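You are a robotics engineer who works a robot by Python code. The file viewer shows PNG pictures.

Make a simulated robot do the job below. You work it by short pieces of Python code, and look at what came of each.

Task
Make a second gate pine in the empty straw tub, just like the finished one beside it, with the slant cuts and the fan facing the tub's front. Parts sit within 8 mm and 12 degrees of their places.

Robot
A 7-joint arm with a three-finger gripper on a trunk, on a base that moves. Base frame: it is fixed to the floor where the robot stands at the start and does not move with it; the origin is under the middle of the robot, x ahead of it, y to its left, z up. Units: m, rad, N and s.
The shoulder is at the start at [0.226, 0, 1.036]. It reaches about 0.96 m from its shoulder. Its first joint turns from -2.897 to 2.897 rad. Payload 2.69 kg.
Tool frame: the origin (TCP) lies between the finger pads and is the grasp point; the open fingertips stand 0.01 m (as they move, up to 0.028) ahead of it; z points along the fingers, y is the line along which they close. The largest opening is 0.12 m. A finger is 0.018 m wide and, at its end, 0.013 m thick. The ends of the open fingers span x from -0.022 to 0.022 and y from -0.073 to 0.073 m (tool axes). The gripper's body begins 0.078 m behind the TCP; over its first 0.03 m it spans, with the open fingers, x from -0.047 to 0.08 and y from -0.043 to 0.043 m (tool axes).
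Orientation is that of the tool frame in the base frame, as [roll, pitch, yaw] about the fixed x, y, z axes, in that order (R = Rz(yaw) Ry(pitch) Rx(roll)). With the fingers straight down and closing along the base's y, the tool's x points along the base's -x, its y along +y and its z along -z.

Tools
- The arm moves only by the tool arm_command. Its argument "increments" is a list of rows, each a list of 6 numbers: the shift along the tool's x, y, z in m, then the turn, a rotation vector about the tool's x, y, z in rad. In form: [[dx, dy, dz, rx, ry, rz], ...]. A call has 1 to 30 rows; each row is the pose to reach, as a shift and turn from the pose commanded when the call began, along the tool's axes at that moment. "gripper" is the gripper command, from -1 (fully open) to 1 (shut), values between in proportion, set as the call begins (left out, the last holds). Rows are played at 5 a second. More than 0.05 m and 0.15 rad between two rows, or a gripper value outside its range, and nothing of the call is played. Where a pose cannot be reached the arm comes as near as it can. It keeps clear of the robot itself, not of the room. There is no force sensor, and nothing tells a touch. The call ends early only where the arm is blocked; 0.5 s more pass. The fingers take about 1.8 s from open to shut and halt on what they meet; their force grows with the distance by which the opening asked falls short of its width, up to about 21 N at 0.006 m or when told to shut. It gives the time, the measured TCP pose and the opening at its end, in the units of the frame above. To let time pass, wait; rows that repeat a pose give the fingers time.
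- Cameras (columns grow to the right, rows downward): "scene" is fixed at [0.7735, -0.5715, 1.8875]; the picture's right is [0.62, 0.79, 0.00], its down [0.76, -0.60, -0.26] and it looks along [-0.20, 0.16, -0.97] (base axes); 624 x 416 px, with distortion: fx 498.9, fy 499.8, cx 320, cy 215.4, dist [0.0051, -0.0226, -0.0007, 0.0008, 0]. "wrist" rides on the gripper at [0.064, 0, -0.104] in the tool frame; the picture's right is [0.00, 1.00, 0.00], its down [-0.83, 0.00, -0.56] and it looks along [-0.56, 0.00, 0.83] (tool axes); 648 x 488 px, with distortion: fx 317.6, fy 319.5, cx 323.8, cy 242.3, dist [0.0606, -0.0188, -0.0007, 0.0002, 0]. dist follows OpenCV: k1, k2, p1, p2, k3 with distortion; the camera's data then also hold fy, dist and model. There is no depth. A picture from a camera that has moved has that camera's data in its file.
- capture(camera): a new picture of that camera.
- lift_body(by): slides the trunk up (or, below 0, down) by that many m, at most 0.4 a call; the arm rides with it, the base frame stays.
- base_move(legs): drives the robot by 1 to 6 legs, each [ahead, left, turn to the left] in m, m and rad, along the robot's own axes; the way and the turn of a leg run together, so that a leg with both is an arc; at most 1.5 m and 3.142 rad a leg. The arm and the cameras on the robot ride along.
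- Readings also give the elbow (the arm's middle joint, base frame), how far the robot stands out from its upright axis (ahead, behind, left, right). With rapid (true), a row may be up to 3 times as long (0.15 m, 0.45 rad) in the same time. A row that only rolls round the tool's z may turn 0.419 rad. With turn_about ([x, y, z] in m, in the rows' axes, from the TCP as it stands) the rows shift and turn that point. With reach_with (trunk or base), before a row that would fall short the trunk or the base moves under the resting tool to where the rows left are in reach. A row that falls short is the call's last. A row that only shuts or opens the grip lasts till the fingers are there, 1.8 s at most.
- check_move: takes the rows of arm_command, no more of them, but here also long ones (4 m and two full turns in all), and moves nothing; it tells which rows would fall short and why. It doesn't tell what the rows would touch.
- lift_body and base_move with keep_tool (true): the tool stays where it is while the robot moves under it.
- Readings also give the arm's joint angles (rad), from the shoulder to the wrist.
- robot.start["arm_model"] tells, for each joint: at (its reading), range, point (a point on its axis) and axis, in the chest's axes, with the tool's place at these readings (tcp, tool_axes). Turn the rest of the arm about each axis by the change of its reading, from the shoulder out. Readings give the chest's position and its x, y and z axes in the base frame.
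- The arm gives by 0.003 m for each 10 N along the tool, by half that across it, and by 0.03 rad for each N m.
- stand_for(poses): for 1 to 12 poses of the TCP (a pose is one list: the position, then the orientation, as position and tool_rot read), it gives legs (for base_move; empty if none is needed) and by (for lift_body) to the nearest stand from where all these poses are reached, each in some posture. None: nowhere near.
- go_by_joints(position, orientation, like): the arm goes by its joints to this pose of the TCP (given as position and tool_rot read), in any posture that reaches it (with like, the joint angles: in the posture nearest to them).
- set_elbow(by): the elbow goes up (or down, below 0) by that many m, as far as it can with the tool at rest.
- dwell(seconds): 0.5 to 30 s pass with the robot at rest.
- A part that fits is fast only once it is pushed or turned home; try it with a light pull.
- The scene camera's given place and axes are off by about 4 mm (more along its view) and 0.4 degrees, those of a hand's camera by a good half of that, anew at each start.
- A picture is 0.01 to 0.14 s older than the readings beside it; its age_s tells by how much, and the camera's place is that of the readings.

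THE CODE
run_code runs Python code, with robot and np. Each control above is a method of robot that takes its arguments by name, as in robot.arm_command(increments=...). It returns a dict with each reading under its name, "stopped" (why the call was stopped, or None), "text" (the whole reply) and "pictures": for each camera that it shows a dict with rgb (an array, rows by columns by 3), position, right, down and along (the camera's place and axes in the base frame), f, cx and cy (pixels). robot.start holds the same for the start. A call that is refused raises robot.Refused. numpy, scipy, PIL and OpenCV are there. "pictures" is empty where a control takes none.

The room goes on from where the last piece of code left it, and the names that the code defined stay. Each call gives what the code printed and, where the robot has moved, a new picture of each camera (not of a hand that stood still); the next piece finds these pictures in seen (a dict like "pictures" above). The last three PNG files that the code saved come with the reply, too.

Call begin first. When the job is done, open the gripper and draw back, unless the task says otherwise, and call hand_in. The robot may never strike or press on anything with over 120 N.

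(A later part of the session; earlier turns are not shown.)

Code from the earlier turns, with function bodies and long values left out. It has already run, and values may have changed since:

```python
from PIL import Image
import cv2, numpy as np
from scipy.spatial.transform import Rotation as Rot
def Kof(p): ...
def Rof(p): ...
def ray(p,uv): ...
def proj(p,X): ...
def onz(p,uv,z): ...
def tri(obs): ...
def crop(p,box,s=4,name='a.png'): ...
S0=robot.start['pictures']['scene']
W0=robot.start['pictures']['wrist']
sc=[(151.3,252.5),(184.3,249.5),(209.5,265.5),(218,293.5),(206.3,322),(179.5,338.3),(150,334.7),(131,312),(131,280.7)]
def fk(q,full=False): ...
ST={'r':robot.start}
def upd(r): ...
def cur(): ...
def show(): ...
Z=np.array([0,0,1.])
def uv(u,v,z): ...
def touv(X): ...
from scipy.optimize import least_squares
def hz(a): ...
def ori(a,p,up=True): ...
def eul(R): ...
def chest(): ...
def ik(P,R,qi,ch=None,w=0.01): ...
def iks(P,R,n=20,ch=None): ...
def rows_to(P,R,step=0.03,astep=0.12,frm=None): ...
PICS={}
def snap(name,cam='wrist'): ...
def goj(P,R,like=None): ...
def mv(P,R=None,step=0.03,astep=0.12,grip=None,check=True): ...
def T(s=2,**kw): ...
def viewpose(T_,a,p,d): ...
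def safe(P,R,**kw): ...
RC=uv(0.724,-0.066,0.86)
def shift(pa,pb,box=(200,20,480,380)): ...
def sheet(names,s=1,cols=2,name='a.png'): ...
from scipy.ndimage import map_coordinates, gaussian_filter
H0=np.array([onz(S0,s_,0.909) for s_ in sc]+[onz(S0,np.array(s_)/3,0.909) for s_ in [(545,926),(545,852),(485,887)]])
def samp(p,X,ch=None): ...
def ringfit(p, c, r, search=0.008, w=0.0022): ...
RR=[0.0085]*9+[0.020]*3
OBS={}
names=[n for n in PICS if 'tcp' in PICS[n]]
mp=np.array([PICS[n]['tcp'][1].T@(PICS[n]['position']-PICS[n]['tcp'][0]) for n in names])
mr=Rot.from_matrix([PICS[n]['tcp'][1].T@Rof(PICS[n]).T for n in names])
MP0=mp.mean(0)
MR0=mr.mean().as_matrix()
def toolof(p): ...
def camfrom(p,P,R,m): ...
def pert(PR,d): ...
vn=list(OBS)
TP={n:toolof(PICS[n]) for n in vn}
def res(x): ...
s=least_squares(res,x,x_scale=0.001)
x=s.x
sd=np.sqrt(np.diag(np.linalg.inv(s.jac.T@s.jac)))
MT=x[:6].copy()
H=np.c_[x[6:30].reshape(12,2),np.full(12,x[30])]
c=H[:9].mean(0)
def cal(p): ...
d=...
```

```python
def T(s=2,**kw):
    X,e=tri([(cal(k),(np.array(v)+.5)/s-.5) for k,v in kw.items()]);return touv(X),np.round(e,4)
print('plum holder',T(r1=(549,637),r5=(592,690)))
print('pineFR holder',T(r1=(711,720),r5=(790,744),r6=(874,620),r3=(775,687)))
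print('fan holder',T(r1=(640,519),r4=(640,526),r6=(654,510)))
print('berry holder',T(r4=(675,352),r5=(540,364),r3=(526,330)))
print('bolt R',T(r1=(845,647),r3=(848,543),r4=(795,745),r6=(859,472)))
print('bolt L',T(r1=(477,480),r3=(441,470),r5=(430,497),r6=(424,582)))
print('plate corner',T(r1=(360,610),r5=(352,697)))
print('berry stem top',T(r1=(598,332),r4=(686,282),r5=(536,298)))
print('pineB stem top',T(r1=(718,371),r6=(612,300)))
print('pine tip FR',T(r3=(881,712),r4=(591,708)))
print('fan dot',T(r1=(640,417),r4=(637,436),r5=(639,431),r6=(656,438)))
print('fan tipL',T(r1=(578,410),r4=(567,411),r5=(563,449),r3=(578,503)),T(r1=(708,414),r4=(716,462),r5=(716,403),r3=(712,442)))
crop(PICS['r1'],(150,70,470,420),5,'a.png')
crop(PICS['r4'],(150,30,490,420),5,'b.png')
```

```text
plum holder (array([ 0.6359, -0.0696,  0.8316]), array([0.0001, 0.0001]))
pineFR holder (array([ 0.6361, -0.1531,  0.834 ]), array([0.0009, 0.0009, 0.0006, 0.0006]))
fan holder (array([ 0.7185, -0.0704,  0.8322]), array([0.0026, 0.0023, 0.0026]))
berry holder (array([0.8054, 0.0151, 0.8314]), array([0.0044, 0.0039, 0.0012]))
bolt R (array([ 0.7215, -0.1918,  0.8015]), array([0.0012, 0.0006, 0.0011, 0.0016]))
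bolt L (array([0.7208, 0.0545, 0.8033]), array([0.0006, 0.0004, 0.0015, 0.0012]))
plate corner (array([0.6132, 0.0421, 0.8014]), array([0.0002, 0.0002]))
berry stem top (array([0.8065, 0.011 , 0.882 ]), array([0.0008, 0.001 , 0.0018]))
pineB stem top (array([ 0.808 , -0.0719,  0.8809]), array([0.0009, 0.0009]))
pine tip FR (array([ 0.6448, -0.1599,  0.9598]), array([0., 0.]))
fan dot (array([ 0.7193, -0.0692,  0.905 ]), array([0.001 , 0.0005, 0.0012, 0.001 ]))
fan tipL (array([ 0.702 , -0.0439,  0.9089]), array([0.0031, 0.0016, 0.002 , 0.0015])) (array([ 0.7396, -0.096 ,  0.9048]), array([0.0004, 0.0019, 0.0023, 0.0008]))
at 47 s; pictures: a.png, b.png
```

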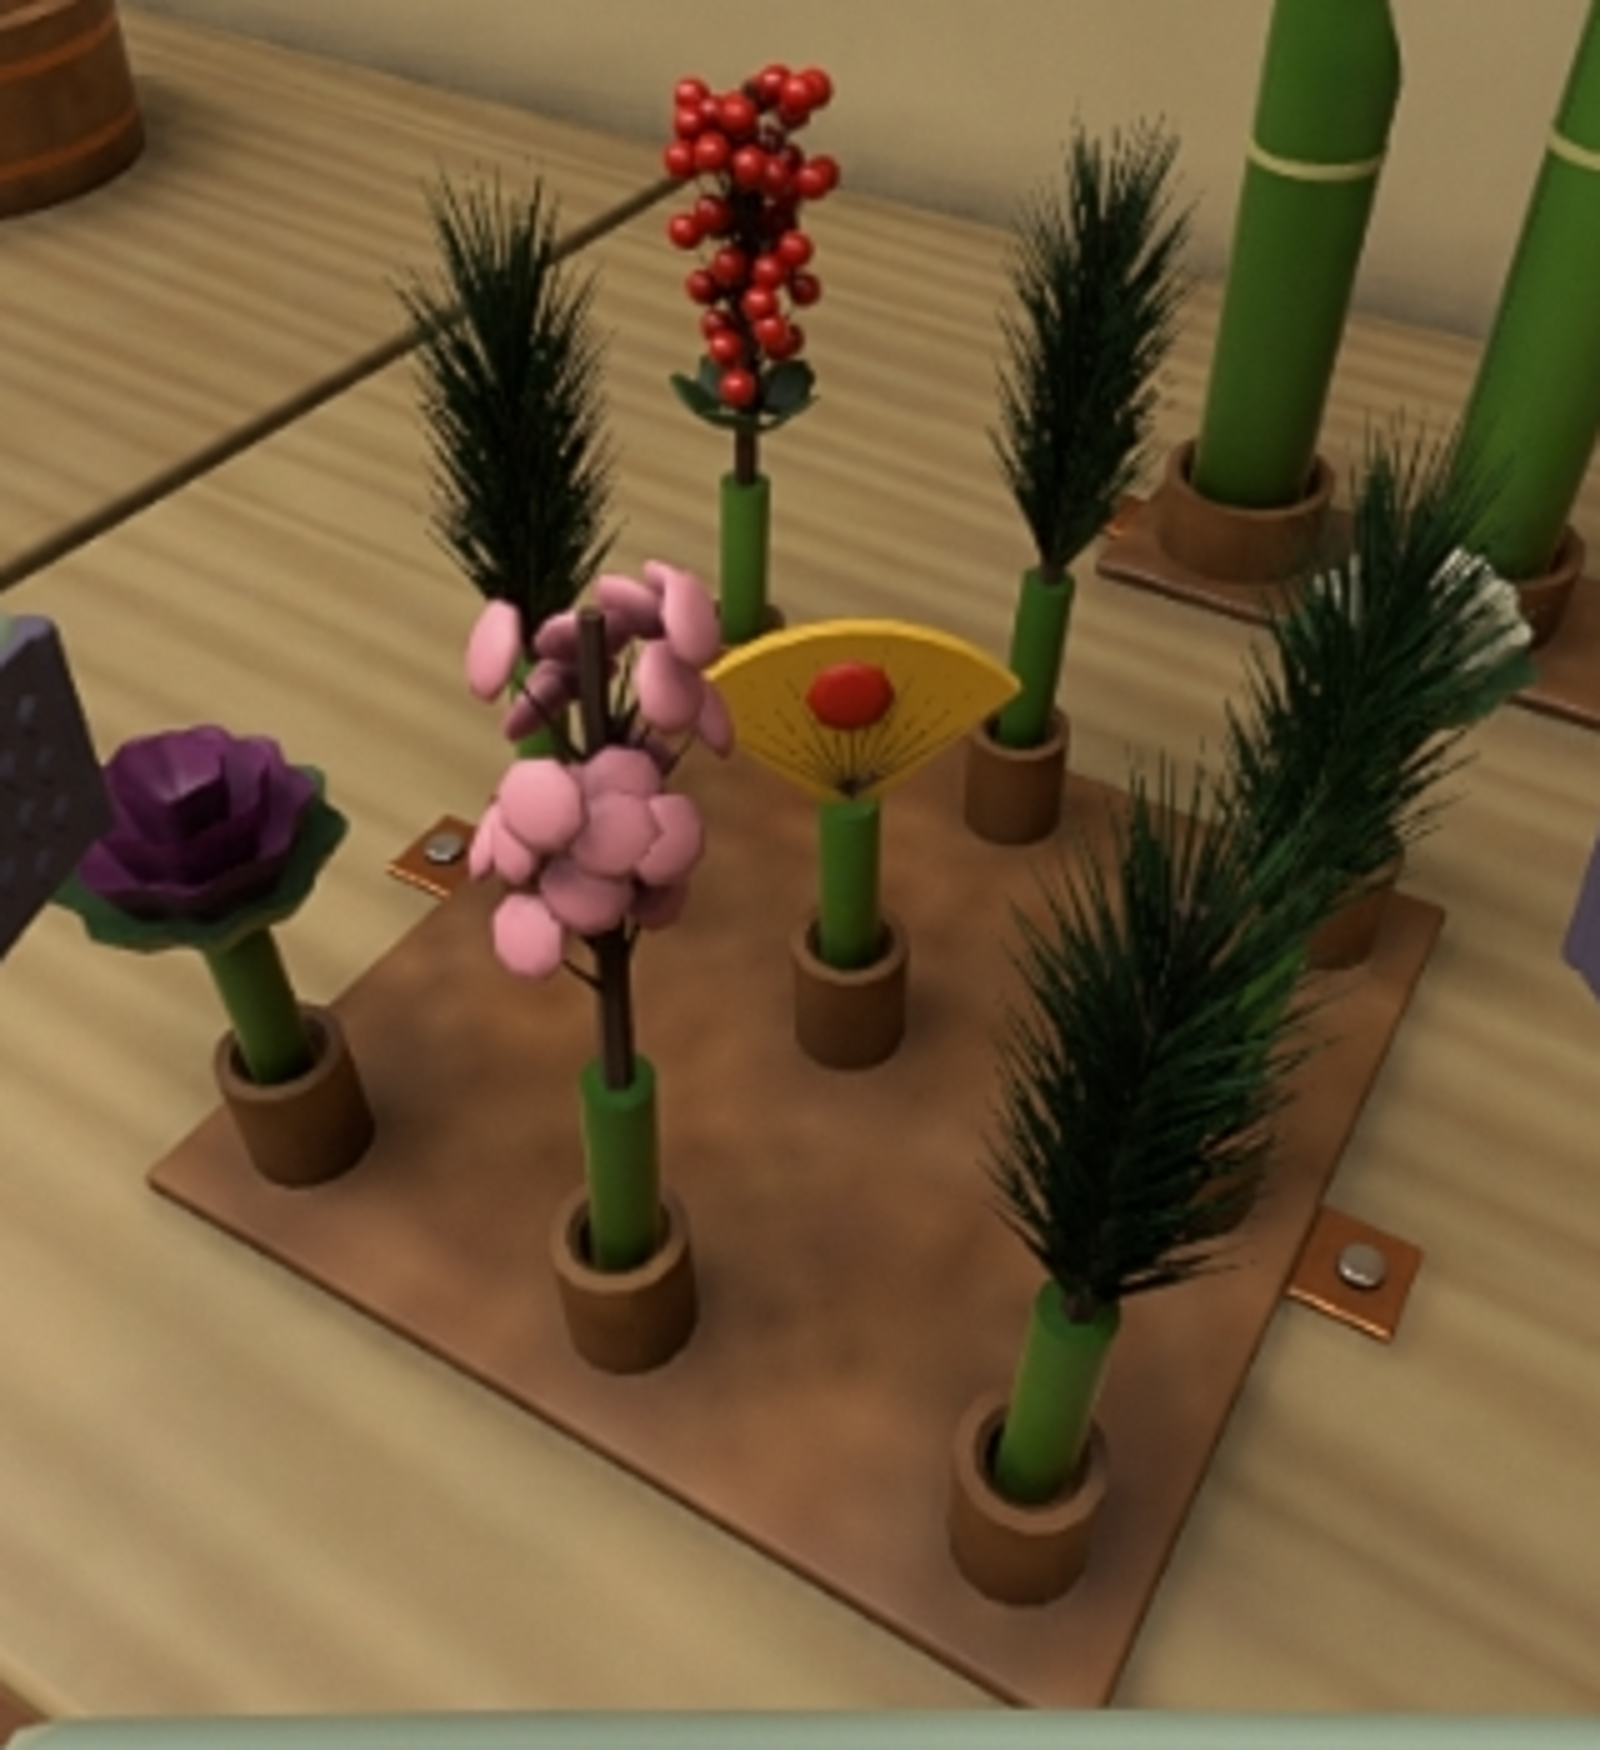

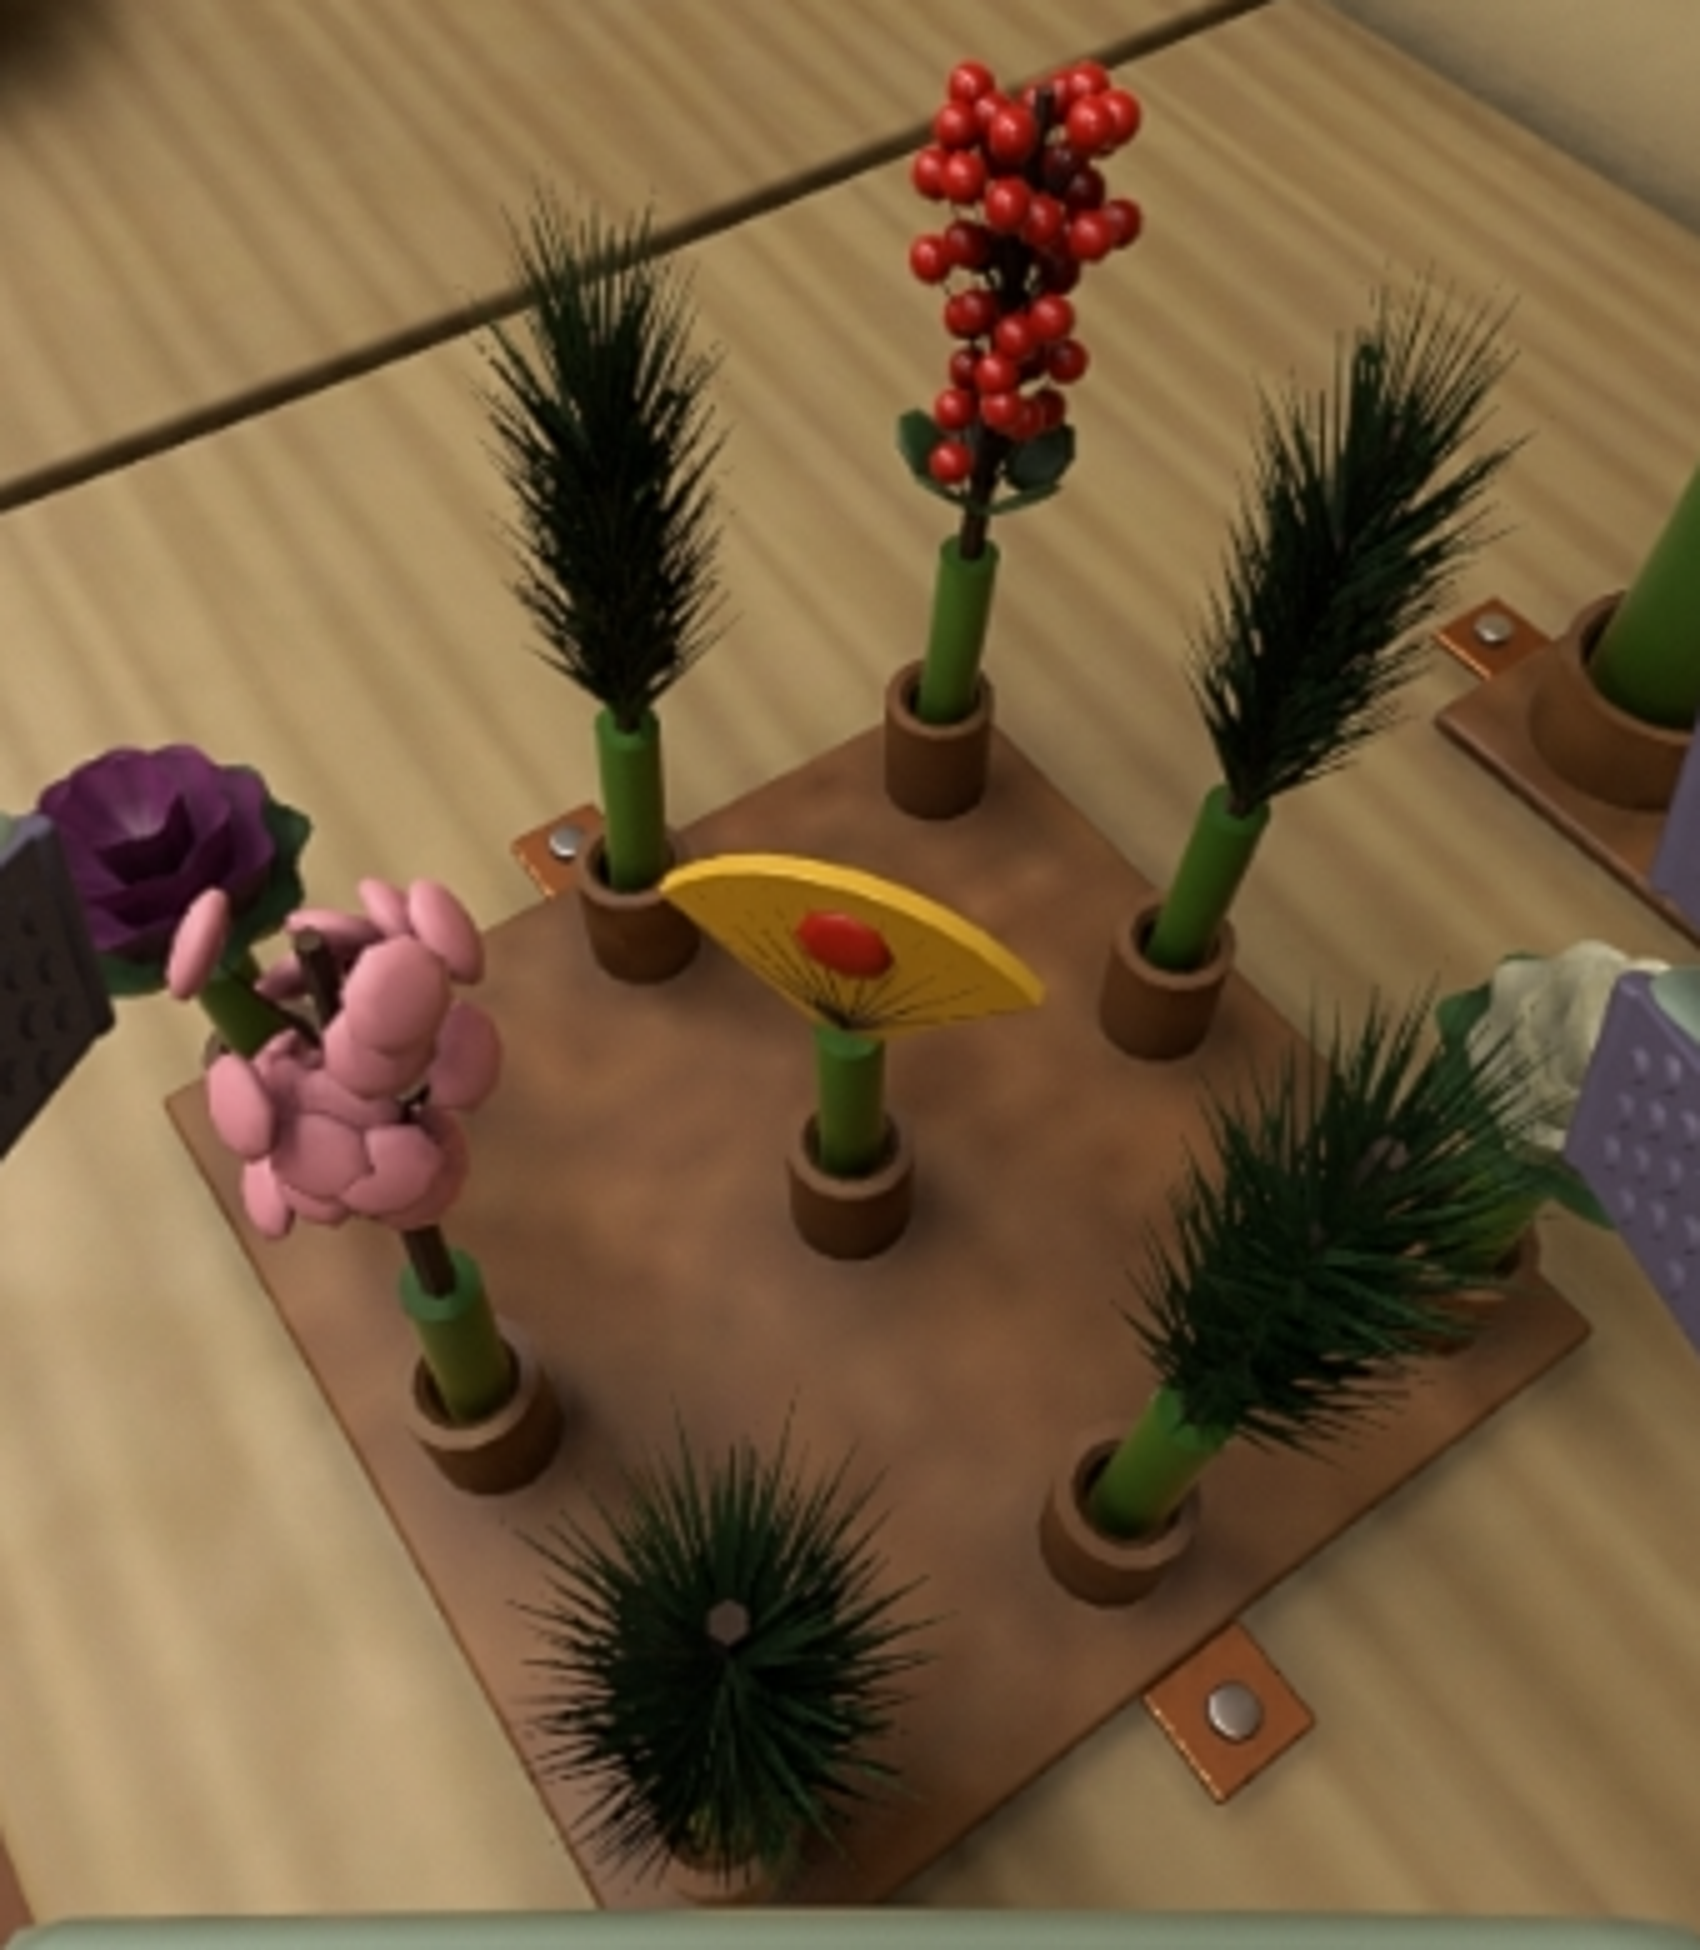

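```python
def gcmd(w): return float(np.clip(1-2*w/0.12,-1,1))
def grip(w,n=1):
    return upd(robot.arm_command(increments=[[0]*6]*n,gripper=gcmd(w)))
safe(uv(0.80,-0.25,1.15),ori(20,10));safe(uv(0.80,-0.28,1.33),ori(0,0),step=0.04);show()
for w in [0.05,0.028,0.012]:
    r=grip(w);print(r['opening']);snap('gs%d'%(w*1000),'scene');snap('gw%d'%(w*1000))
def toolview(p,plane='x',val=0.0,res=0.0004,zr=(-0.26,0.05),yr=(-0.1,0.1)):
    P,R=p['tcp'];zs=np.arange(zr[1],zr[0],-res);ys=np.arange(yr[0],yr[1],res);Y,Zz=np.meshgrid(ys,zs)
    L=np.stack([np.full_like(Y,val),Y,Zz],-1) if plane=='x' else np.stack([Y,np.full_like(Y,val),Zz],-1)
    q=proj(p,L.reshape(-1,3)@R.T+P).reshape(Y.shape+(2,)).astype(np.float32)
    im=cv2.remap(p['rgb'],q[...,0],q[...,1],cv2.INTER_CUBIC).copy()
    for y in np.arange(yr[0],yr[1]+1e-9,0.02): c=int((y-yr[0])/res);im[::3,min(c,im.shape[1]-1)]=(255,255,0) if abs(y)<1e-6 else (0,255,255)
    for z in np.arange(-0.26,0.05,0.02):
        c=int((zr[1]-z)/res)
        if 0<=c<im.shape[0]: im[c,::3]=(255,255,0) if abs(z)<1e-6 else (0,255,255)
    return im
Image.fromarray(np.hstack([toolview(PICS['gs%d'%w]) for w in (50,28,12)])).save('a.png')
sheet(['gw50','gw28','gw12'],cols=3,name='b.png')
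```

```text
{'time': 49.3, 'position': [0.6991, -0.4776, 1.3283], 'tool_rot': [-0.721, -1.564, -2.681], 'opening': 0.12, 'joint angles': [0.719, 1.95, -1.197, 1.478, -2.496, 0.962, 1.108], 'elbow': [0.1885, -0.5873, 1.1833], 'robot x, y, heading': [-0.242, -0.2776, -0.255], 'chest position': [-0.1202, -0.3104, 1.0373]}
0.0494
0.0275
0.0117
at 52 s; pictures: scene, wrist, a.png, b.png
```

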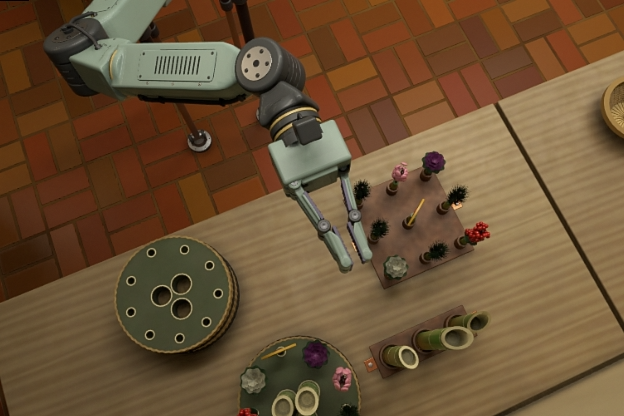

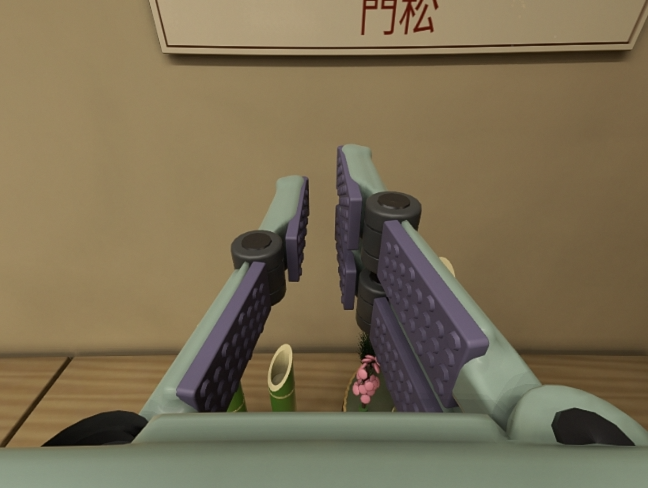

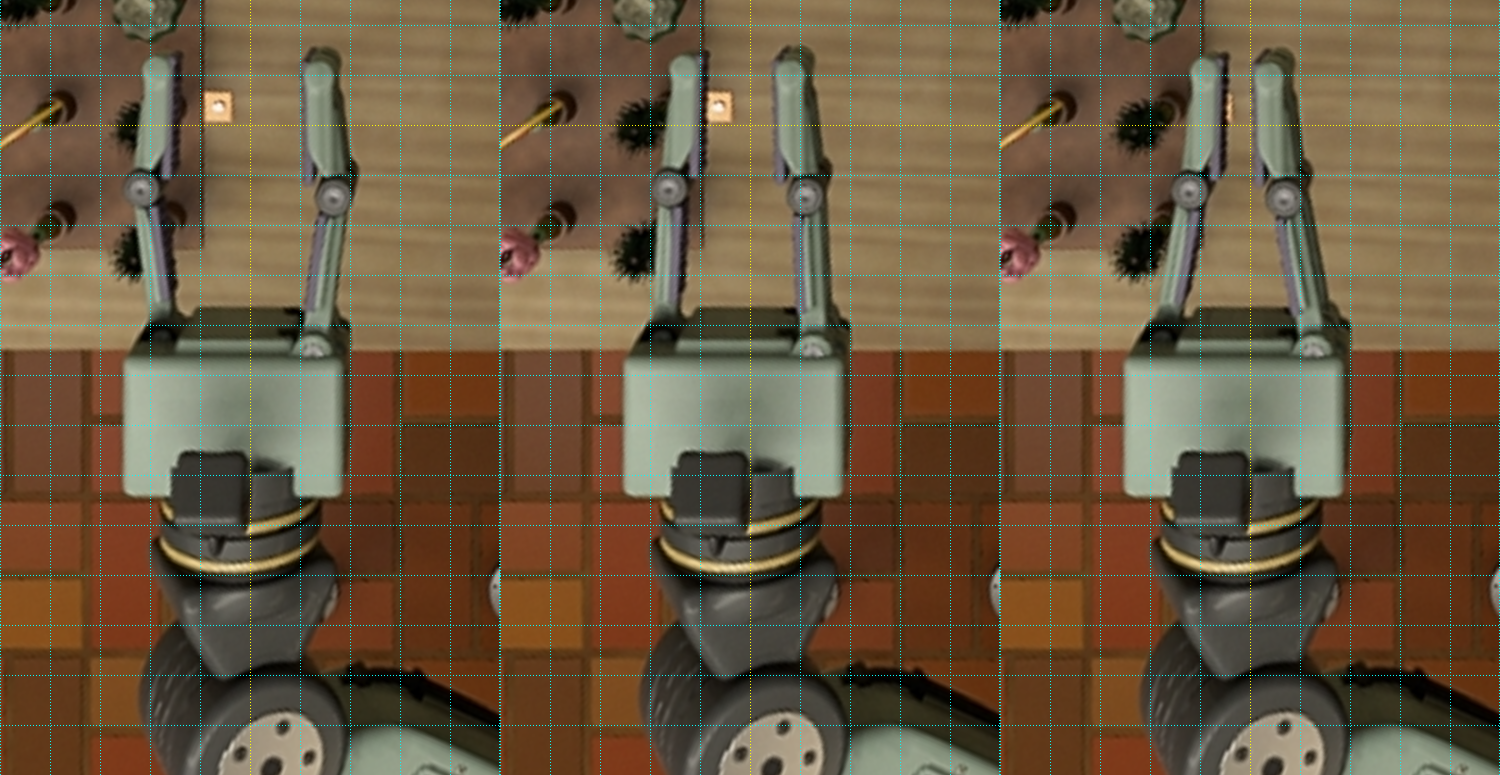

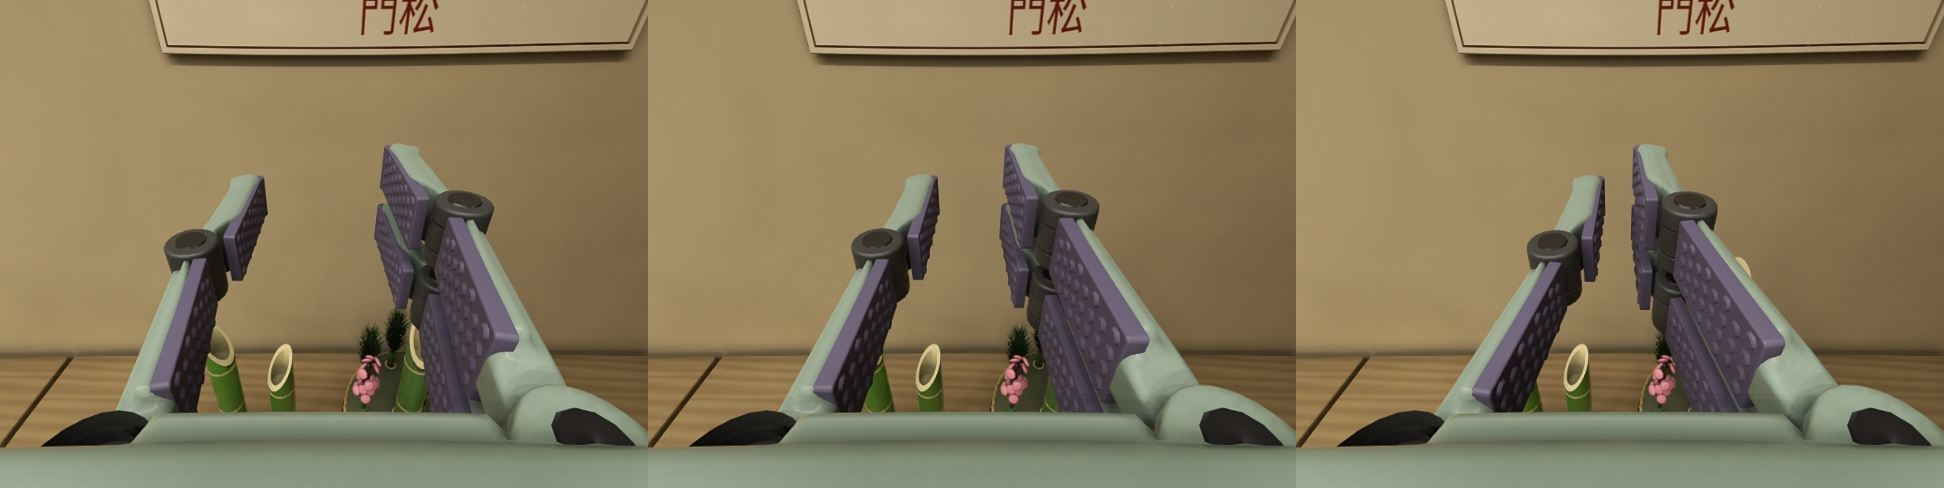

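```python
grip(0.12)
if safe(uv(0.76,-0.28,1.40),ori(5,-25)): crop(snap('sign'),(0,0,648,488),2,'a.png')
show()
```

```text
NOT OK [ 0.76 -0.28  1.4 ] would fall short: row 2 (row 2: joint 5 at its end (1 is at the shoulder); short by 0.024 m and 0.122 rad; another posture of the arm reaches the last pose; with reach_with the robot looks for a place from which the rows are in reach)
{'time': 53.8, 'position': [0.6989, -0.4774, 1.3285], 'tool_rot': [-0.612, -1.564, -2.788], 'opening': 0.1199, 'joint angles': [0.719, 1.948, -1.197, 1.478, -2.498, 0.962, 1.112], 'elbow': [0.1885, -0.5911, 1.1819], 'robot x, y, heading': [-0.242, -0.2776, -0.255], 'chest position': [-0.1204, -0.3104, 1.0374]}
at 54 s; pictures: scene, wrist
```

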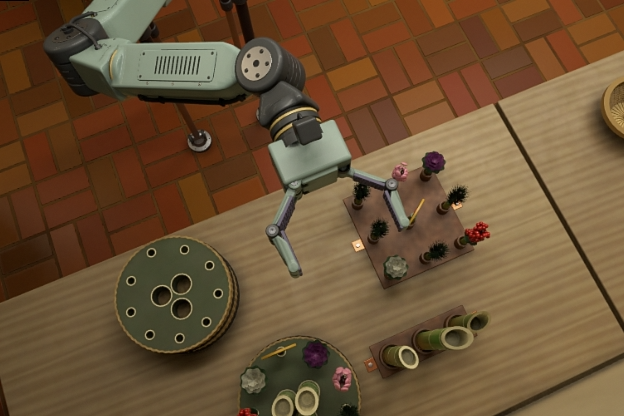

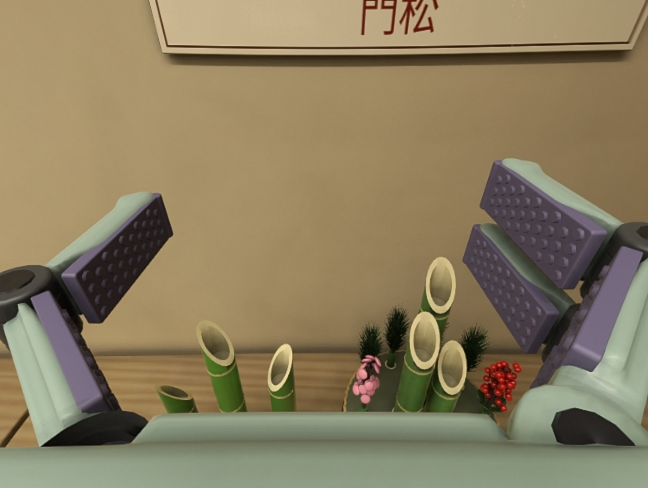

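```python
if safe(uv(0.72,-0.33,1.50),ori(0,-10),step=0.04): crop(snap('sign'),(0,0,648,488),2,'a.png')
show()
```

```text
{'time': 55.3, 'position': [0.6111, -0.5003, 1.5016], 'tool_rot': [0.007, -1.397, 2.865], 'opening': 0.1199, 'joint angles': [0.74, 2.004, -0.848, 1.388, -2.445, 1.025, 0.813], 'elbow': [0.1693, -0.5891, 1.2107], 'robot x, y, heading': [-0.242, -0.2777, -0.255], 'chest position': [-0.1202, -0.3104, 1.0374]}
at 55 s; pictures: scene, wrist, a.png
```

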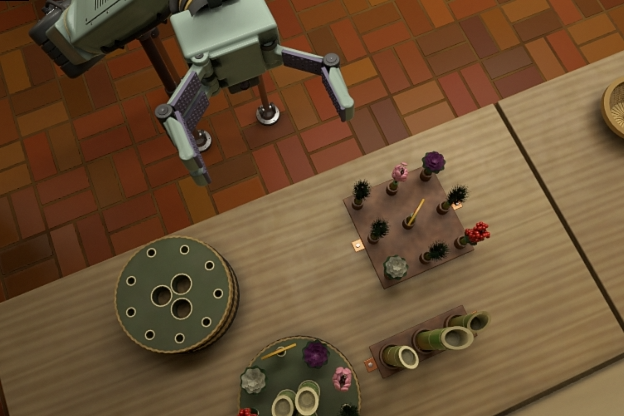

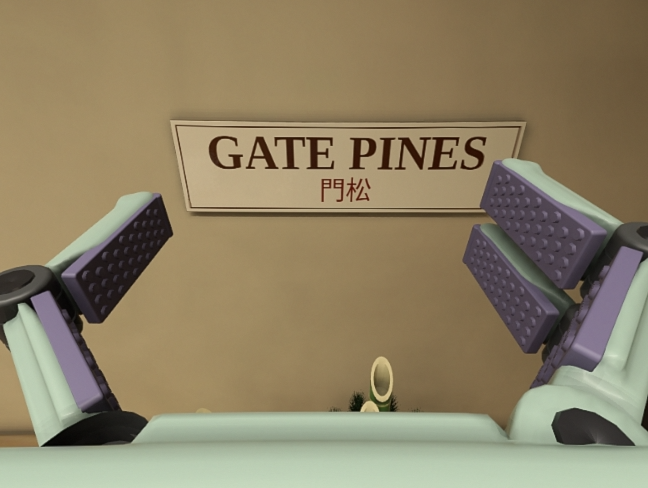

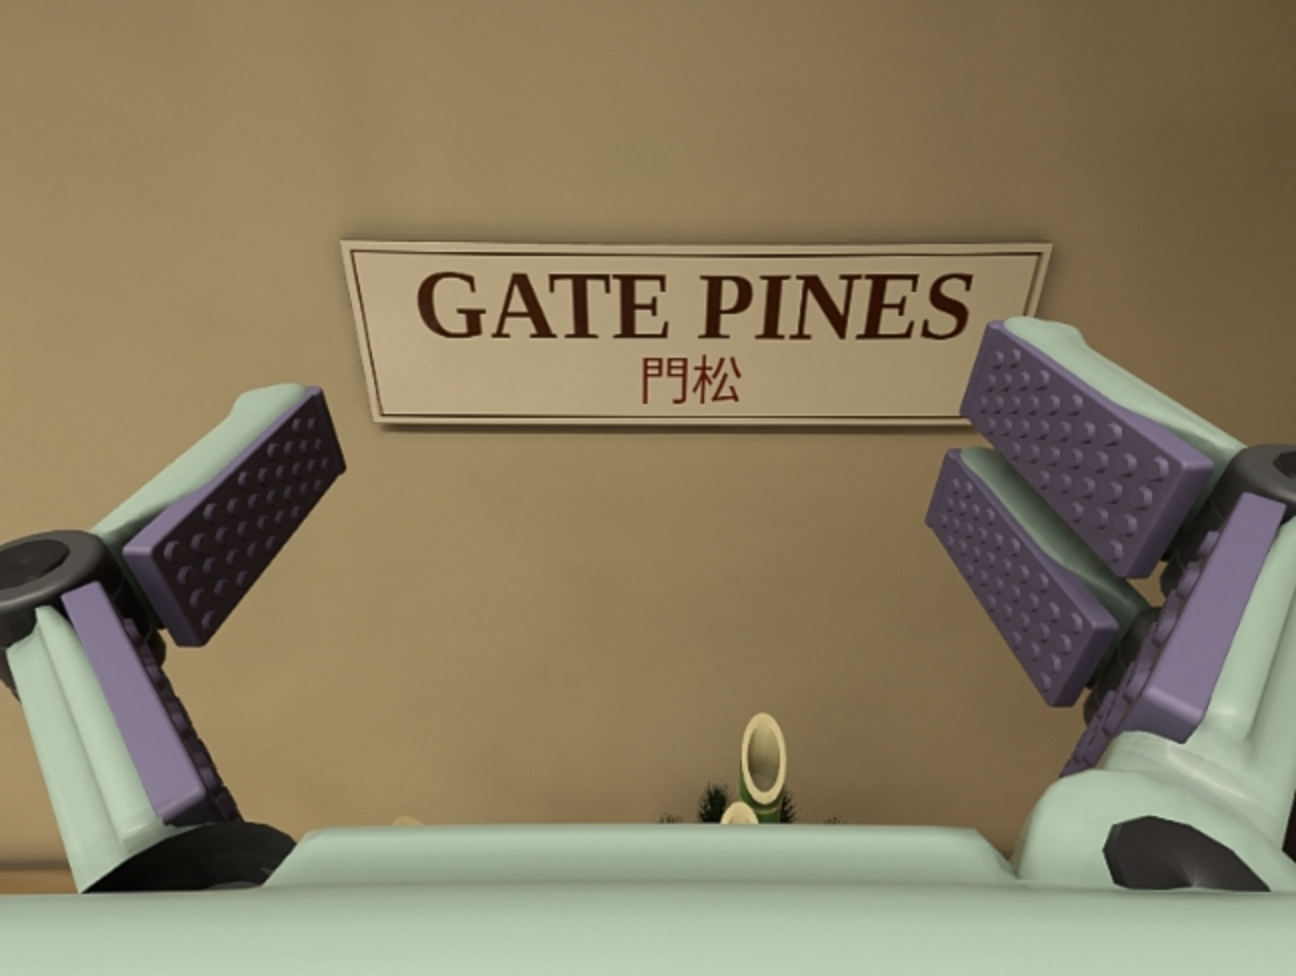

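```python
safe(uv(0.66,-0.28,1.12),ori(25,25),step=0.045)
def green(p):
    if 'G' not in p:
        im=p['rgb'].astype(float);p['G']=im[...,1]-im[...,0]
    return p['G']
def cyl_edges(p,A,D,r,ts,search=0.004,thr=8):
    """A point, D unit axis, ts offsets along it. returns list (side,t,pixel)"""
    G=green(p);out=[];C=np.array(p['position'])
    for t in ts:
        X=A+D*t;n=np.cross(D,X-C);n/=np.linalg.norm(n)
        s=np.arange(-(r+search+0.002),r+search+0.002,0.0001);q=proj(p,X+s[:,None]*n)
        if q.min()<2 or q[:,0].max()>645 or q[:,1].max()>410: continue
        g=map_coordinates(G,[q[:,1],q[:,0]],order=1)
        pxs=np.linalg.norm(q[-1]-q[0])/(len(s)-1);k=max(2,int(round(2.0/pxs)))
        ins=g>thr*0.0
        # run of green that holds the most of the expected width
        lab=np.cumsum(np.r_[0,np.diff(ins.astype(int))!=0]);best=None
        for l in np.unique(lab[ins]):
            i=np.where(lab==l)[0]
            if best is None or len(i)>len(best):best=i
        if best is None: continue
        i0,i1=best[0],best[-1];wd=(i1-i0)*0.0001
        if i0<k or i1>len(s)-k-1 or abs(wd-2*r)>0.25*r+1.0/pxs*0.0001 or g[best].mean()<thr: continue
        e=[]
        for side,i in((-1,i0),(1,i1)):
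            gi=g[i-side*k];go=g[i+side*k]
            if gi<thr*0.6 or go>-3: break
            seg=g[i-k:i+k+1];fr=np.clip((seg-go)/(gi-go),0,1).sum()
            pos=(i+k+0.5-fr) if side<0 else (i-k-0.5+fr)
            e.append((side,t,np.array([np.interp(pos,np.arange(len(s)),q[:,0]),np.interp(pos,np.arange(len(s)),q[:,1])])))
        if len(e)==2: out+=e
    return out
def rays(p,px):
    n=cv2.undistortPoints(np.array(px,float)[:,None,:],Kof(p),np.array(p['dist'],float))[:,0]
    d=np.c_[n,np.ones(len(n))]@Rof(p);return d/np.linalg.norm(d,axis=1)[:,None]
def linedist(p,px,A,D):
    d=rays(p,px);n=np.cross(D,d);n/=np.linalg.norm(n,axis=1)[:,None];return n@(np.array(p['position'])-A)
def unit(v): v=np.array(v,float);return v/np.linalg.norm(v)
GR={'purple':(0,2),'plum':(0,1),'A':(0,0),'B':(1,0),'fan':(1,1),'C':(1,2),'white':(2,0),'D':(2,1),'berry':(2,2)}
STEM={k:np.array([0.636+0.085*i,-0.154+0.085*j,0,0]) for k,(i,j) in GR.items()}  # u,v at z=.831, tilt u, tilt v
def axis(s,z0=0.831): return uv(s[0],s[1],z0),unit(uv(s[2],s[3],1))
def fit_stems(views,keys,STEM,r0=0.0058,z0=0.831,ts=np.arange(0.004,0.046,0.002),its=3,search=0.006,verbose=True):
    TPs={n:toolof(PICS[n]) for n in views};dv={n:np.zeros(6) for n in views};S={k:STEM[k].copy() for k in keys};r=r0
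    for n in views: green(PICS[n])
    for it in range(its):
        ob=[]
        for n in views:
            q=camfrom(PICS[n],*pert(TPs[n],dv[n]),MT)
            for k in keys:
                e=cyl_edges(q,*axis(S[k],z0),r,ts,search=search if it==0 else 0.003)
                if len(e)>=8: ob.append((n,k,np.array([a[0] for a in e]),np.array([a[2] for a in e])))
        def f(x):
            o=[];qs={n:camfrom(PICS[n],*pert(TPs[n],x[1+4*len(keys)+6*i:][:6]),MT) for i,n in enumerate(views)}
            for n,k,sd_,px in ob:
                i=keys.index(k);o.append((linedist(qs[n],px,*axis(x[1+4*i:5+4*i],z0))-sd_*x[0])/0.0003)
            dd=x[1+4*len(keys):].reshape(-1,6);o+=[(dd[:,:3]/0.0007).ravel(),(dd[:,3:]/0.003).ravel()]
            o.append(((x[1:1+4*len(keys)].reshape(-1,4)-np.array([STEM[k] for k in keys]))/[0.003,0.003,0.1,0.1]).ravel())
            return np.concatenate(o)
        x=np.r_[r,np.concatenate([S[k] for k in keys]),np.concatenate([dv[n] for n in views])]
        s=least_squares(f,x,x_scale=0.001,loss='soft_l1',f_scale=1.5);x=s.x;r=x[0]
        for i,k in enumerate(keys):S[k]=x[1+4*i:5+4*i]
        for i,n in enumerate(views):dv[n]=x[1+4*len(keys)+6*i:][:6]
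    sd=np.sqrt(np.diag(np.linalg.inv(s.jac.T@s.jac)))
    if verbose:
        print('r',r,'rms',np.sqrt(np.mean(s.fun**2))*0.0003)
        for i,k in enumerate(keys):print(k,S[k],sd[1+4*i:5+4*i],[(n,len(a)) for n,kk,a,_ in ob if kk==k])
    return S,dv
S1,dv=fit_stems(['r1','r3','r4','r5','r6','t6','b2'],list(GR),STEM);print(dv)
```

```text
r 0.0053801144942593835 rms 0.00033497797731294707
purple [ 0.636  0.016 -0.     0.   ] [0.003 0.003 0.1   0.1  ] []
plum [ 0.6398 -0.0664 -0.0271 -0.1167] [0.0008 0.0007 0.016  0.0112] [('r1', 32), ('r4', 10), ('r5', 26)]
A [ 0.6351 -0.1531  0.0841 -0.0719] [0.0005 0.0005 0.0043 0.0046] [('r1', 42), ('r3', 40), ('r5', 42), ('r6', 42)]
B [ 0.7195 -0.1538  0.0853 -0.0535] [0.0006 0.0005 0.0071 0.0044] [('r3', 42), ('r4', 36), ('r5', 42), ('r6', 42), ('t6', 8)]
fan [ 0.7202 -0.0682 -0.0248 -0.0384] [0.0006 0.0006 0.009  0.0054] [('r1', 40), ('r3', 14), ('r4', 10), ('r6', 32)]
C [ 0.7204  0.0159  0.0396 -0.0836] [0.0007 0.0008 0.0099 0.0059] [('r3', 20), ('r4', 32), ('r5', 42), ('r6', 42)]
white [ 0.7968 -0.1496 -0.1283  0.0733] [0.0032 0.0019 0.0834 0.0492] [('r3', 18), ('r6', 30)]
D [ 0.8038 -0.0696  0.0751 -0.0486] [0.0009 0.0006 0.0087 0.0031] [('r1', 30), ('r3', 42), ('r4', 42), ('r5', 38), ('r6', 42), ('b2', 10)]
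berry [ 0.8035  0.0144  0.0707 -0.0477] [0.0009 0.0008 0.0088 0.0062] [('r1', 36), ('r3', 42), ('r4', 42), ('r5', 42), ('r6', 14), ('t6', 20), ('b2', 14)]
{'r1': array([ 0.0009,  0.    ,  0.0002,  0.0026, -0.0032, -0.0013]), 'r3': array([-0.0007,  0.0002, -0.0002, -0.0106,  0.0002, -0.001 ]), 'r4': array([-0.    ,  0.0012,  0.0002, -0.0031, -0.0013,  0.    ]), 'r5': array([-0.0001, -0.0012, -0.0002,  0.0022,  0.0041,  0.0015]), 'r6': array([ 0.0008, -0.0015, -0.0001, -0.0002, -0.0026, -0.0035]), 't6': array([-0.    , -0.    , -0.    ,  0.0007,  0.0011,  0.0014]), 'b2': array([-0.0002,  0.0003,  0.    ,  0.0014,  0.0008,  0.002 ])}
at 58 s; pictures: scene, wrist
```

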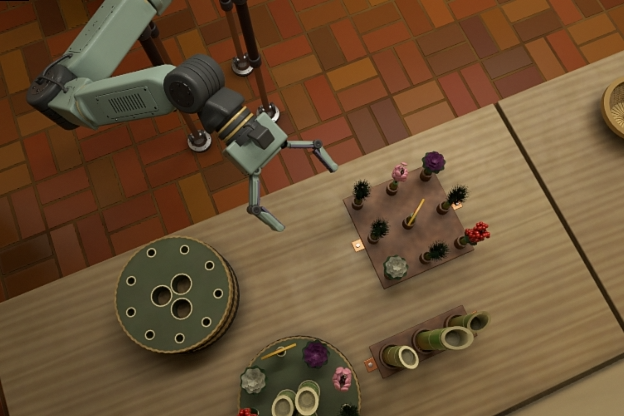

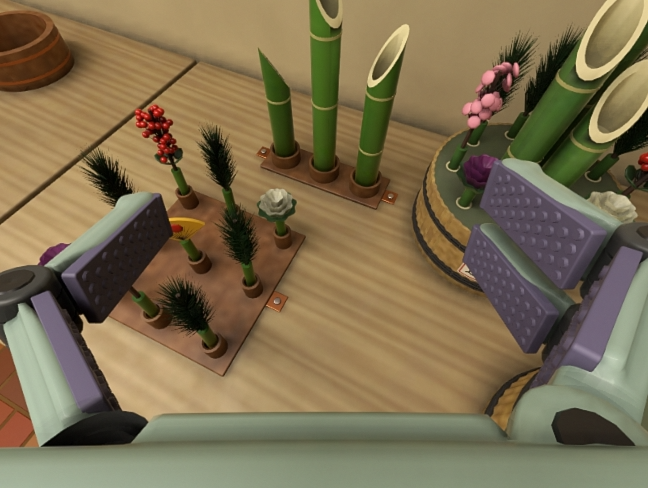

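```python
STEM.update({k:S1[k] for k in ['A','B','C','D','berry','fan','plum']})
ZT=H[0,2];ZH=0.831
HU=touv(H)
# obstacles: name -> list of (u,v,r,z0,z1)
def sprig_obs(kind,u,v,zb,tu=0,tv=0):
    def c(r,h0,h1): h=(h0+h1)/2-0.03;return (u+tu*h,v+tv*h,r,zb+h0,zb+h1)
    o=[c(0.006,0,0.08)]
    if kind in('purple','white'):o+=[c(0.018,0.08,0.088),c(0.028,0.088,0.12)]
    elif kind=='fan':o+=[c(0.018,0.08,0.09),c(0.034,0.09,0.122)]
    else:o+=[c(0.012,0.08,0.10),c(0.023,0.10,0.14),c(0.023,0.14,0.182)]
    return o
OB={k:sprig_obs(k,*STEM[k][:2],0.801,*STEM[k][2:]) for k in GR}
OB['holders']=[(0.636+0.085*i,-0.154+0.085*j,0.011,0.79,0.831) for i in range(3) for j in range(3)]
OB['table']=[(0.9,-0.2,2.0,0.0,0.801)]
OB['tub']=[(0.6795,-0.5745,0.114,0.79,ZT),]
OB['model']=[(0.955,-0.421,0.118,0.79,0.915),(0.965,-0.421,0.048,0.9,1.168),(0.862,-0.42,0.034,0.9,0.995),(0.893,-0.362,0.03,0.9,0.99),(0.893,-0.48,0.03,0.9,0.99)]+[(0.955+0.087*np.cos(t),-0.421+0.087*np.sin(t),0.028,0.9,1.052) for t in np.radians([98,59,20,-20,-59,-98])]
OB['tall']=[(0.952,-0.147,0.019,0.8,1.105)];OB['mid']=[(0.952,-0.222,0.019,0.8,1.055)];OB['short']=[(0.952,-0.073,0.019,0.8,1.005)]
def boxpts(x,y,z,d=0.005):
    g=[np.linspace(a,b,max(2,int(np.ceil((b-a)/d))+1)) for a,b in(x,y,z)];P=np.stack(np.meshgrid(*g),-1).reshape(-1,3)
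    m=np.zeros(len(P),bool)
    for i,(a,b) in enumerate((x,y,z)): m|=(abs(P[:,i]-a)<1e-9)|(abs(P[:,i]-b)<1e-9)
    return P[m]
_gp={}
def gpts(w):
    if w in _gp: return _gp[w]
    o=[]
    for sg,xr in((-1,0.009),(1,0.022)):
        a=boxpts((-xr,xr),(w/2,w/2+0.014),(-0.021,0.028),0.004);b=boxpts((-xr,xr),(w/2+0.005,w/2+0.02),(-0.034,-0.016))
        c=boxpts((-xr,xr),(-0.007,0.007),(-0.085,-0.026));t=(-0.026-c[:,2])/0.059;c[:,1]+=(w/2+0.013)*(1-t)+0.031*t
        for e in(a,b,c):e[:,1]*=sg;o.append(e)
    o.append(boxpts((-0.047,0.047),(-0.043,0.043),(-0.145,-0.078),0.008));o.append(boxpts((0.04,0.082),(-0.02,0.02),(-0.135,-0.088),0.008))
    o.append(boxpts((-0.038,0.038),(-0.038,0.038),(-0.19,-0.145),0.012));o.append(boxpts((-0.052,0.052),(-0.052,0.052),(-0.285,-0.19),0.012))
    _gp[w]=np.vstack(o);return _gp[w]
def clear(P,R,w,skip=(),extra=None):
    G=gpts(w) if extra is None else np.vstack([gpts(w),extra]);X=touv(G@R.T+P);out={}
    for k,L in OB.items():
        if k in skip: continue
        m=9
        for u,v,r,z0,z1 in L:
            dr=np.hypot(X[:,0]-u,X[:,1]-v)-r;dz=np.maximum(X[:,2]-z1,z0-X[:,2])
            d=np.where((dr>0)&(dz>0),np.hypot(dr,dz),np.maximum(dr,dz));m=min(m,d.min())
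        out[k]=m
    return out
def pathclear(poses,w,skip=(),extra=None,lim=0.02):
    best={}
    for (P0,R0),(P1,R1) in zip(poses[:-1],poses[1:]):
        wv=Rot.from_matrix(R0.T@R1).as_rotvec();n=int(max(np.linalg.norm(P1-P0)/0.01,np.linalg.norm(wv)/0.06))+2
        for t in np.linspace(0,1,n):
            for k,d in clear(P0+(P1-P0)*t,R0@Rot.from_rotvec(wv*t).as_matrix(),w,skip,extra).items(): best[k]=min(best.get(k,9),d)
    return {k:round(float(d)*1000,1) for k,d in sorted(best.items(),key=lambda t:t[1]) if d<lim}
def lean(D): 
    n=np.cross(Z,D);s=np.linalg.norm(n);return Rot.from_rotvec(n/s*np.arcsin(s) if s>1e-9 else np.zeros(3)).as_matrix()
def pick_pose(s,a,p,hg,zs,z0=ZH,depth=0.03):
    A,D=axis(s,z0);R=lean(D)@ori(a,p);G=A+D*(hg-depth);return G-R[:,2]*zs,R
# commanded-pose tracking
CM={'P':None};LOG=[]
def resync(): CM['P'],CM['R']=cur()
def rows_path(poses,step=0.03,astep=0.12):
    P0,R0=CM['P'],CM['R'];rows=[];Pa,Ra=P0,R0
    for Pb,Rb in poses:
        wv=Rot.from_matrix(Ra.T@Rb).as_rotvec();n=max(1,int(np.ceil(max(np.linalg.norm(Pb-Pa)/step,np.linalg.norm(wv)/astep))))
        for k in range(1,n+1):
            P=Pa+(Pb-Pa)*k/n;R=Ra@Rot.from_rotvec(wv*k/n).as_matrix()
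            rows.append(np.r_[R0.T@(P-P0),Rot.from_matrix(R0.T@R).as_rotvec()].tolist())
        Pa,Ra=Pb,Rb
    return rows
def reach(poses):
    t=robot.check_move(increments=rows_path(poses,0.15,0.45))['text'];return ('every row is in reach' in t),t
def go(poses,step=0.03,astep=0.12,w=None,chk=True):
    if isinstance(poses,tuple):poses=[poses]
    if chk:
        ok,t=reach(poses)
        if not ok: raise Exception(t)
    if len(rows_path(poses,step,astep))>30:
        if len(poses)==1:
            wv=Rot.from_matrix(CM['R'].T@poses[0][1]).as_rotvec();poses=[((CM['P']+poses[0][0])/2,CM['R']@Rot.from_rotvec(wv/2).as_matrix()),poses[0]]
        for ps in poses: r=go([ps],step,astep,w,False)
        return r
    kw={} if w is None else {'gripper':gcmd(w)}
    r=upd(robot.arm_command(increments=rows_path(poses,step,astep),**kw))
    CM['P'],CM['R']=poses[-1];P,R=cur();e=P-CM['P'];er=Rot.from_matrix(R@CM['R'].T).as_rotvec();LOG.append(np.r_[e,er])
    if r.get('stopped') or np.linalg.norm(e)>0.008:
        print(r['text']);resync();raise Exception('move fell short')
    return r
def dev(): return 'dev mm',touv(LOG[-1][:3])*1000,LOG[-1][3:],ST['r']['joint angles']
resync()
for a in (30,45,60):
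    P,R=pick_pose(STEM['A'],a,25,0.060,0.012);pre=P-hz(a)*0.05
    print(a,pathclear([cur(),(pre+Z*0.15,R),(pre,R),(P,R)],0.028),pathclear([(P,R),(P+Z*0.1,R)],0.012),reach([(pre+Z*0.15,R),(pre,R),(P,R)]))
```

```text
30 {'A': 1.3, 'holders': 2.9} {'A': -20.7, 'holders': 2.1} (True, 'every row is in reach')
45 {'A': 1.3, 'holders': 2.9} {'A': -20.3, 'holders': 2.2} (True, 'every row is in reach')
60 {'A': 1.1, 'holders': 3.0} {'A': -19.7, 'holders': 2.4} (True, 'every row is in reach')
at 58 s; pictures: scene, wrist
```

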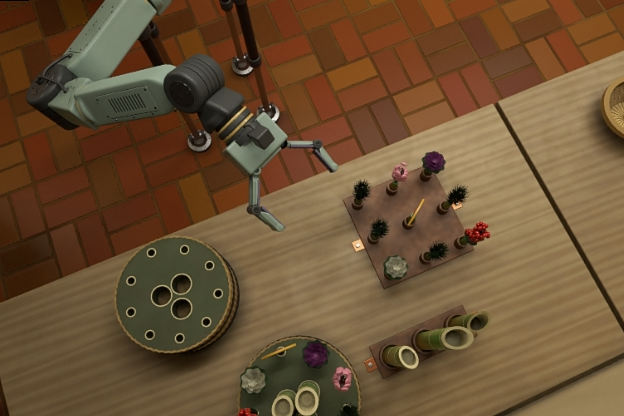

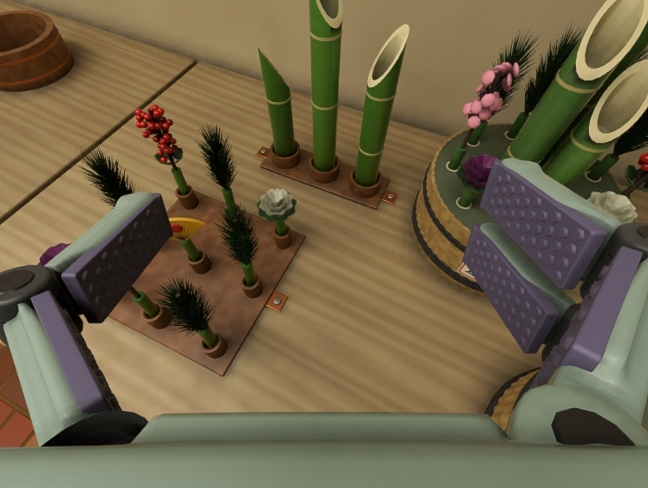

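```python
def overlay(p,curves,box,s=4,name='a.png',save=True):
    im=np.array(Image.fromarray(p['rgb']).crop(box).resize(((box[2]-box[0])*s,(box[3]-box[1])*s),Image.BICUBIC)).astype(float)
    im=(255*(im/255)**0.8).astype(np.uint8)
    for X,col in curves:
        q=(proj(p,X)-box[:2]+0.5)*s-0.5
        for a in q: 
            if np.all(abs(a)<1e4): cv2.circle(im,(int(round(a[0])),int(round(a[1]))),1,col,-1)
    if save: Image.fromarray(im).save(name)
    return im
def circ(c,r,D=Z,n=36):
    e1=unit(np.cross(D,[0.3,1,0.01]));e2=np.cross(D,e1);t=np.linspace(0,2*np.pi,n,endpoint=False)[:,None];return c+r*(np.cos(t)*e1+np.sin(t)*e2)
def stem_curves(p,A,D,r,t0,t1,col=(255,255,0)):
    n=unit(np.cross(D,A-p['position']));t=np.linspace(t0,t1,20)[:,None]
    return [(A+D*t+n*r,col),(A+D*t-n*r,col),(circ(A+D*t1,r,D),col),(circ(A+D*t0,r,D),col)]
def holder(k): i,j=GR[k];return uv(0.6352+0.0848*i,-0.1535+0.0848*j,ZH)
P,R=pick_pose(STEM['A'],45,25,0.060,0.012);pre=P-hz(45)*0.05
go([(pre+Z*0.12,R),(pre,R)],w=0.034);print(dev())
snap('A0');p=cal('A0');A_,D_=axis(STEM['A'])
overlay(p,stem_curves(p,A_,D_,0.0055,0,0.05)+[(circ(holder('A'),0.011),(0,255,255))],(220,80,440,330),5)
S2,dv=fit_stems(['r1','r3','r5','r6','A0'],['A','B','D'],STEM);print(dv['A0'])
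```

```text
('dev mm', array([-1.6403,  4.2472,  1.4483]), array([ 0.0044, -0.0014,  0.0027]), [1.185, 1.018, -1.487, 2.182, -2.073, 0.806, 0.199])
r 0.005547210001552172 rms 0.00029386126717282924
A [ 0.635  -0.1534  0.0845 -0.0627] [0.0007 0.0006 0.0044 0.0047] [('r1', 42), ('r3', 38), ('r5', 42), ('r6', 42)]
B [ 0.7202 -0.154   0.0729 -0.0424] [0.0009 0.0005 0.0058 0.004 ] [('r3', 42), ('r5', 42), ('r6', 42), ('A0', 42)]
D [ 0.8049 -0.0689  0.0568 -0.0468] [0.0014 0.0006 0.013  0.003 ] [('r1', 32), ('r3', 42), ('r5', 40), ('r6', 42)]
[ 0.0038  0.0008 -0.      0.0001 -0.0001  0.0016]
at 60 s; pictures: scene, wrist, a.png
```

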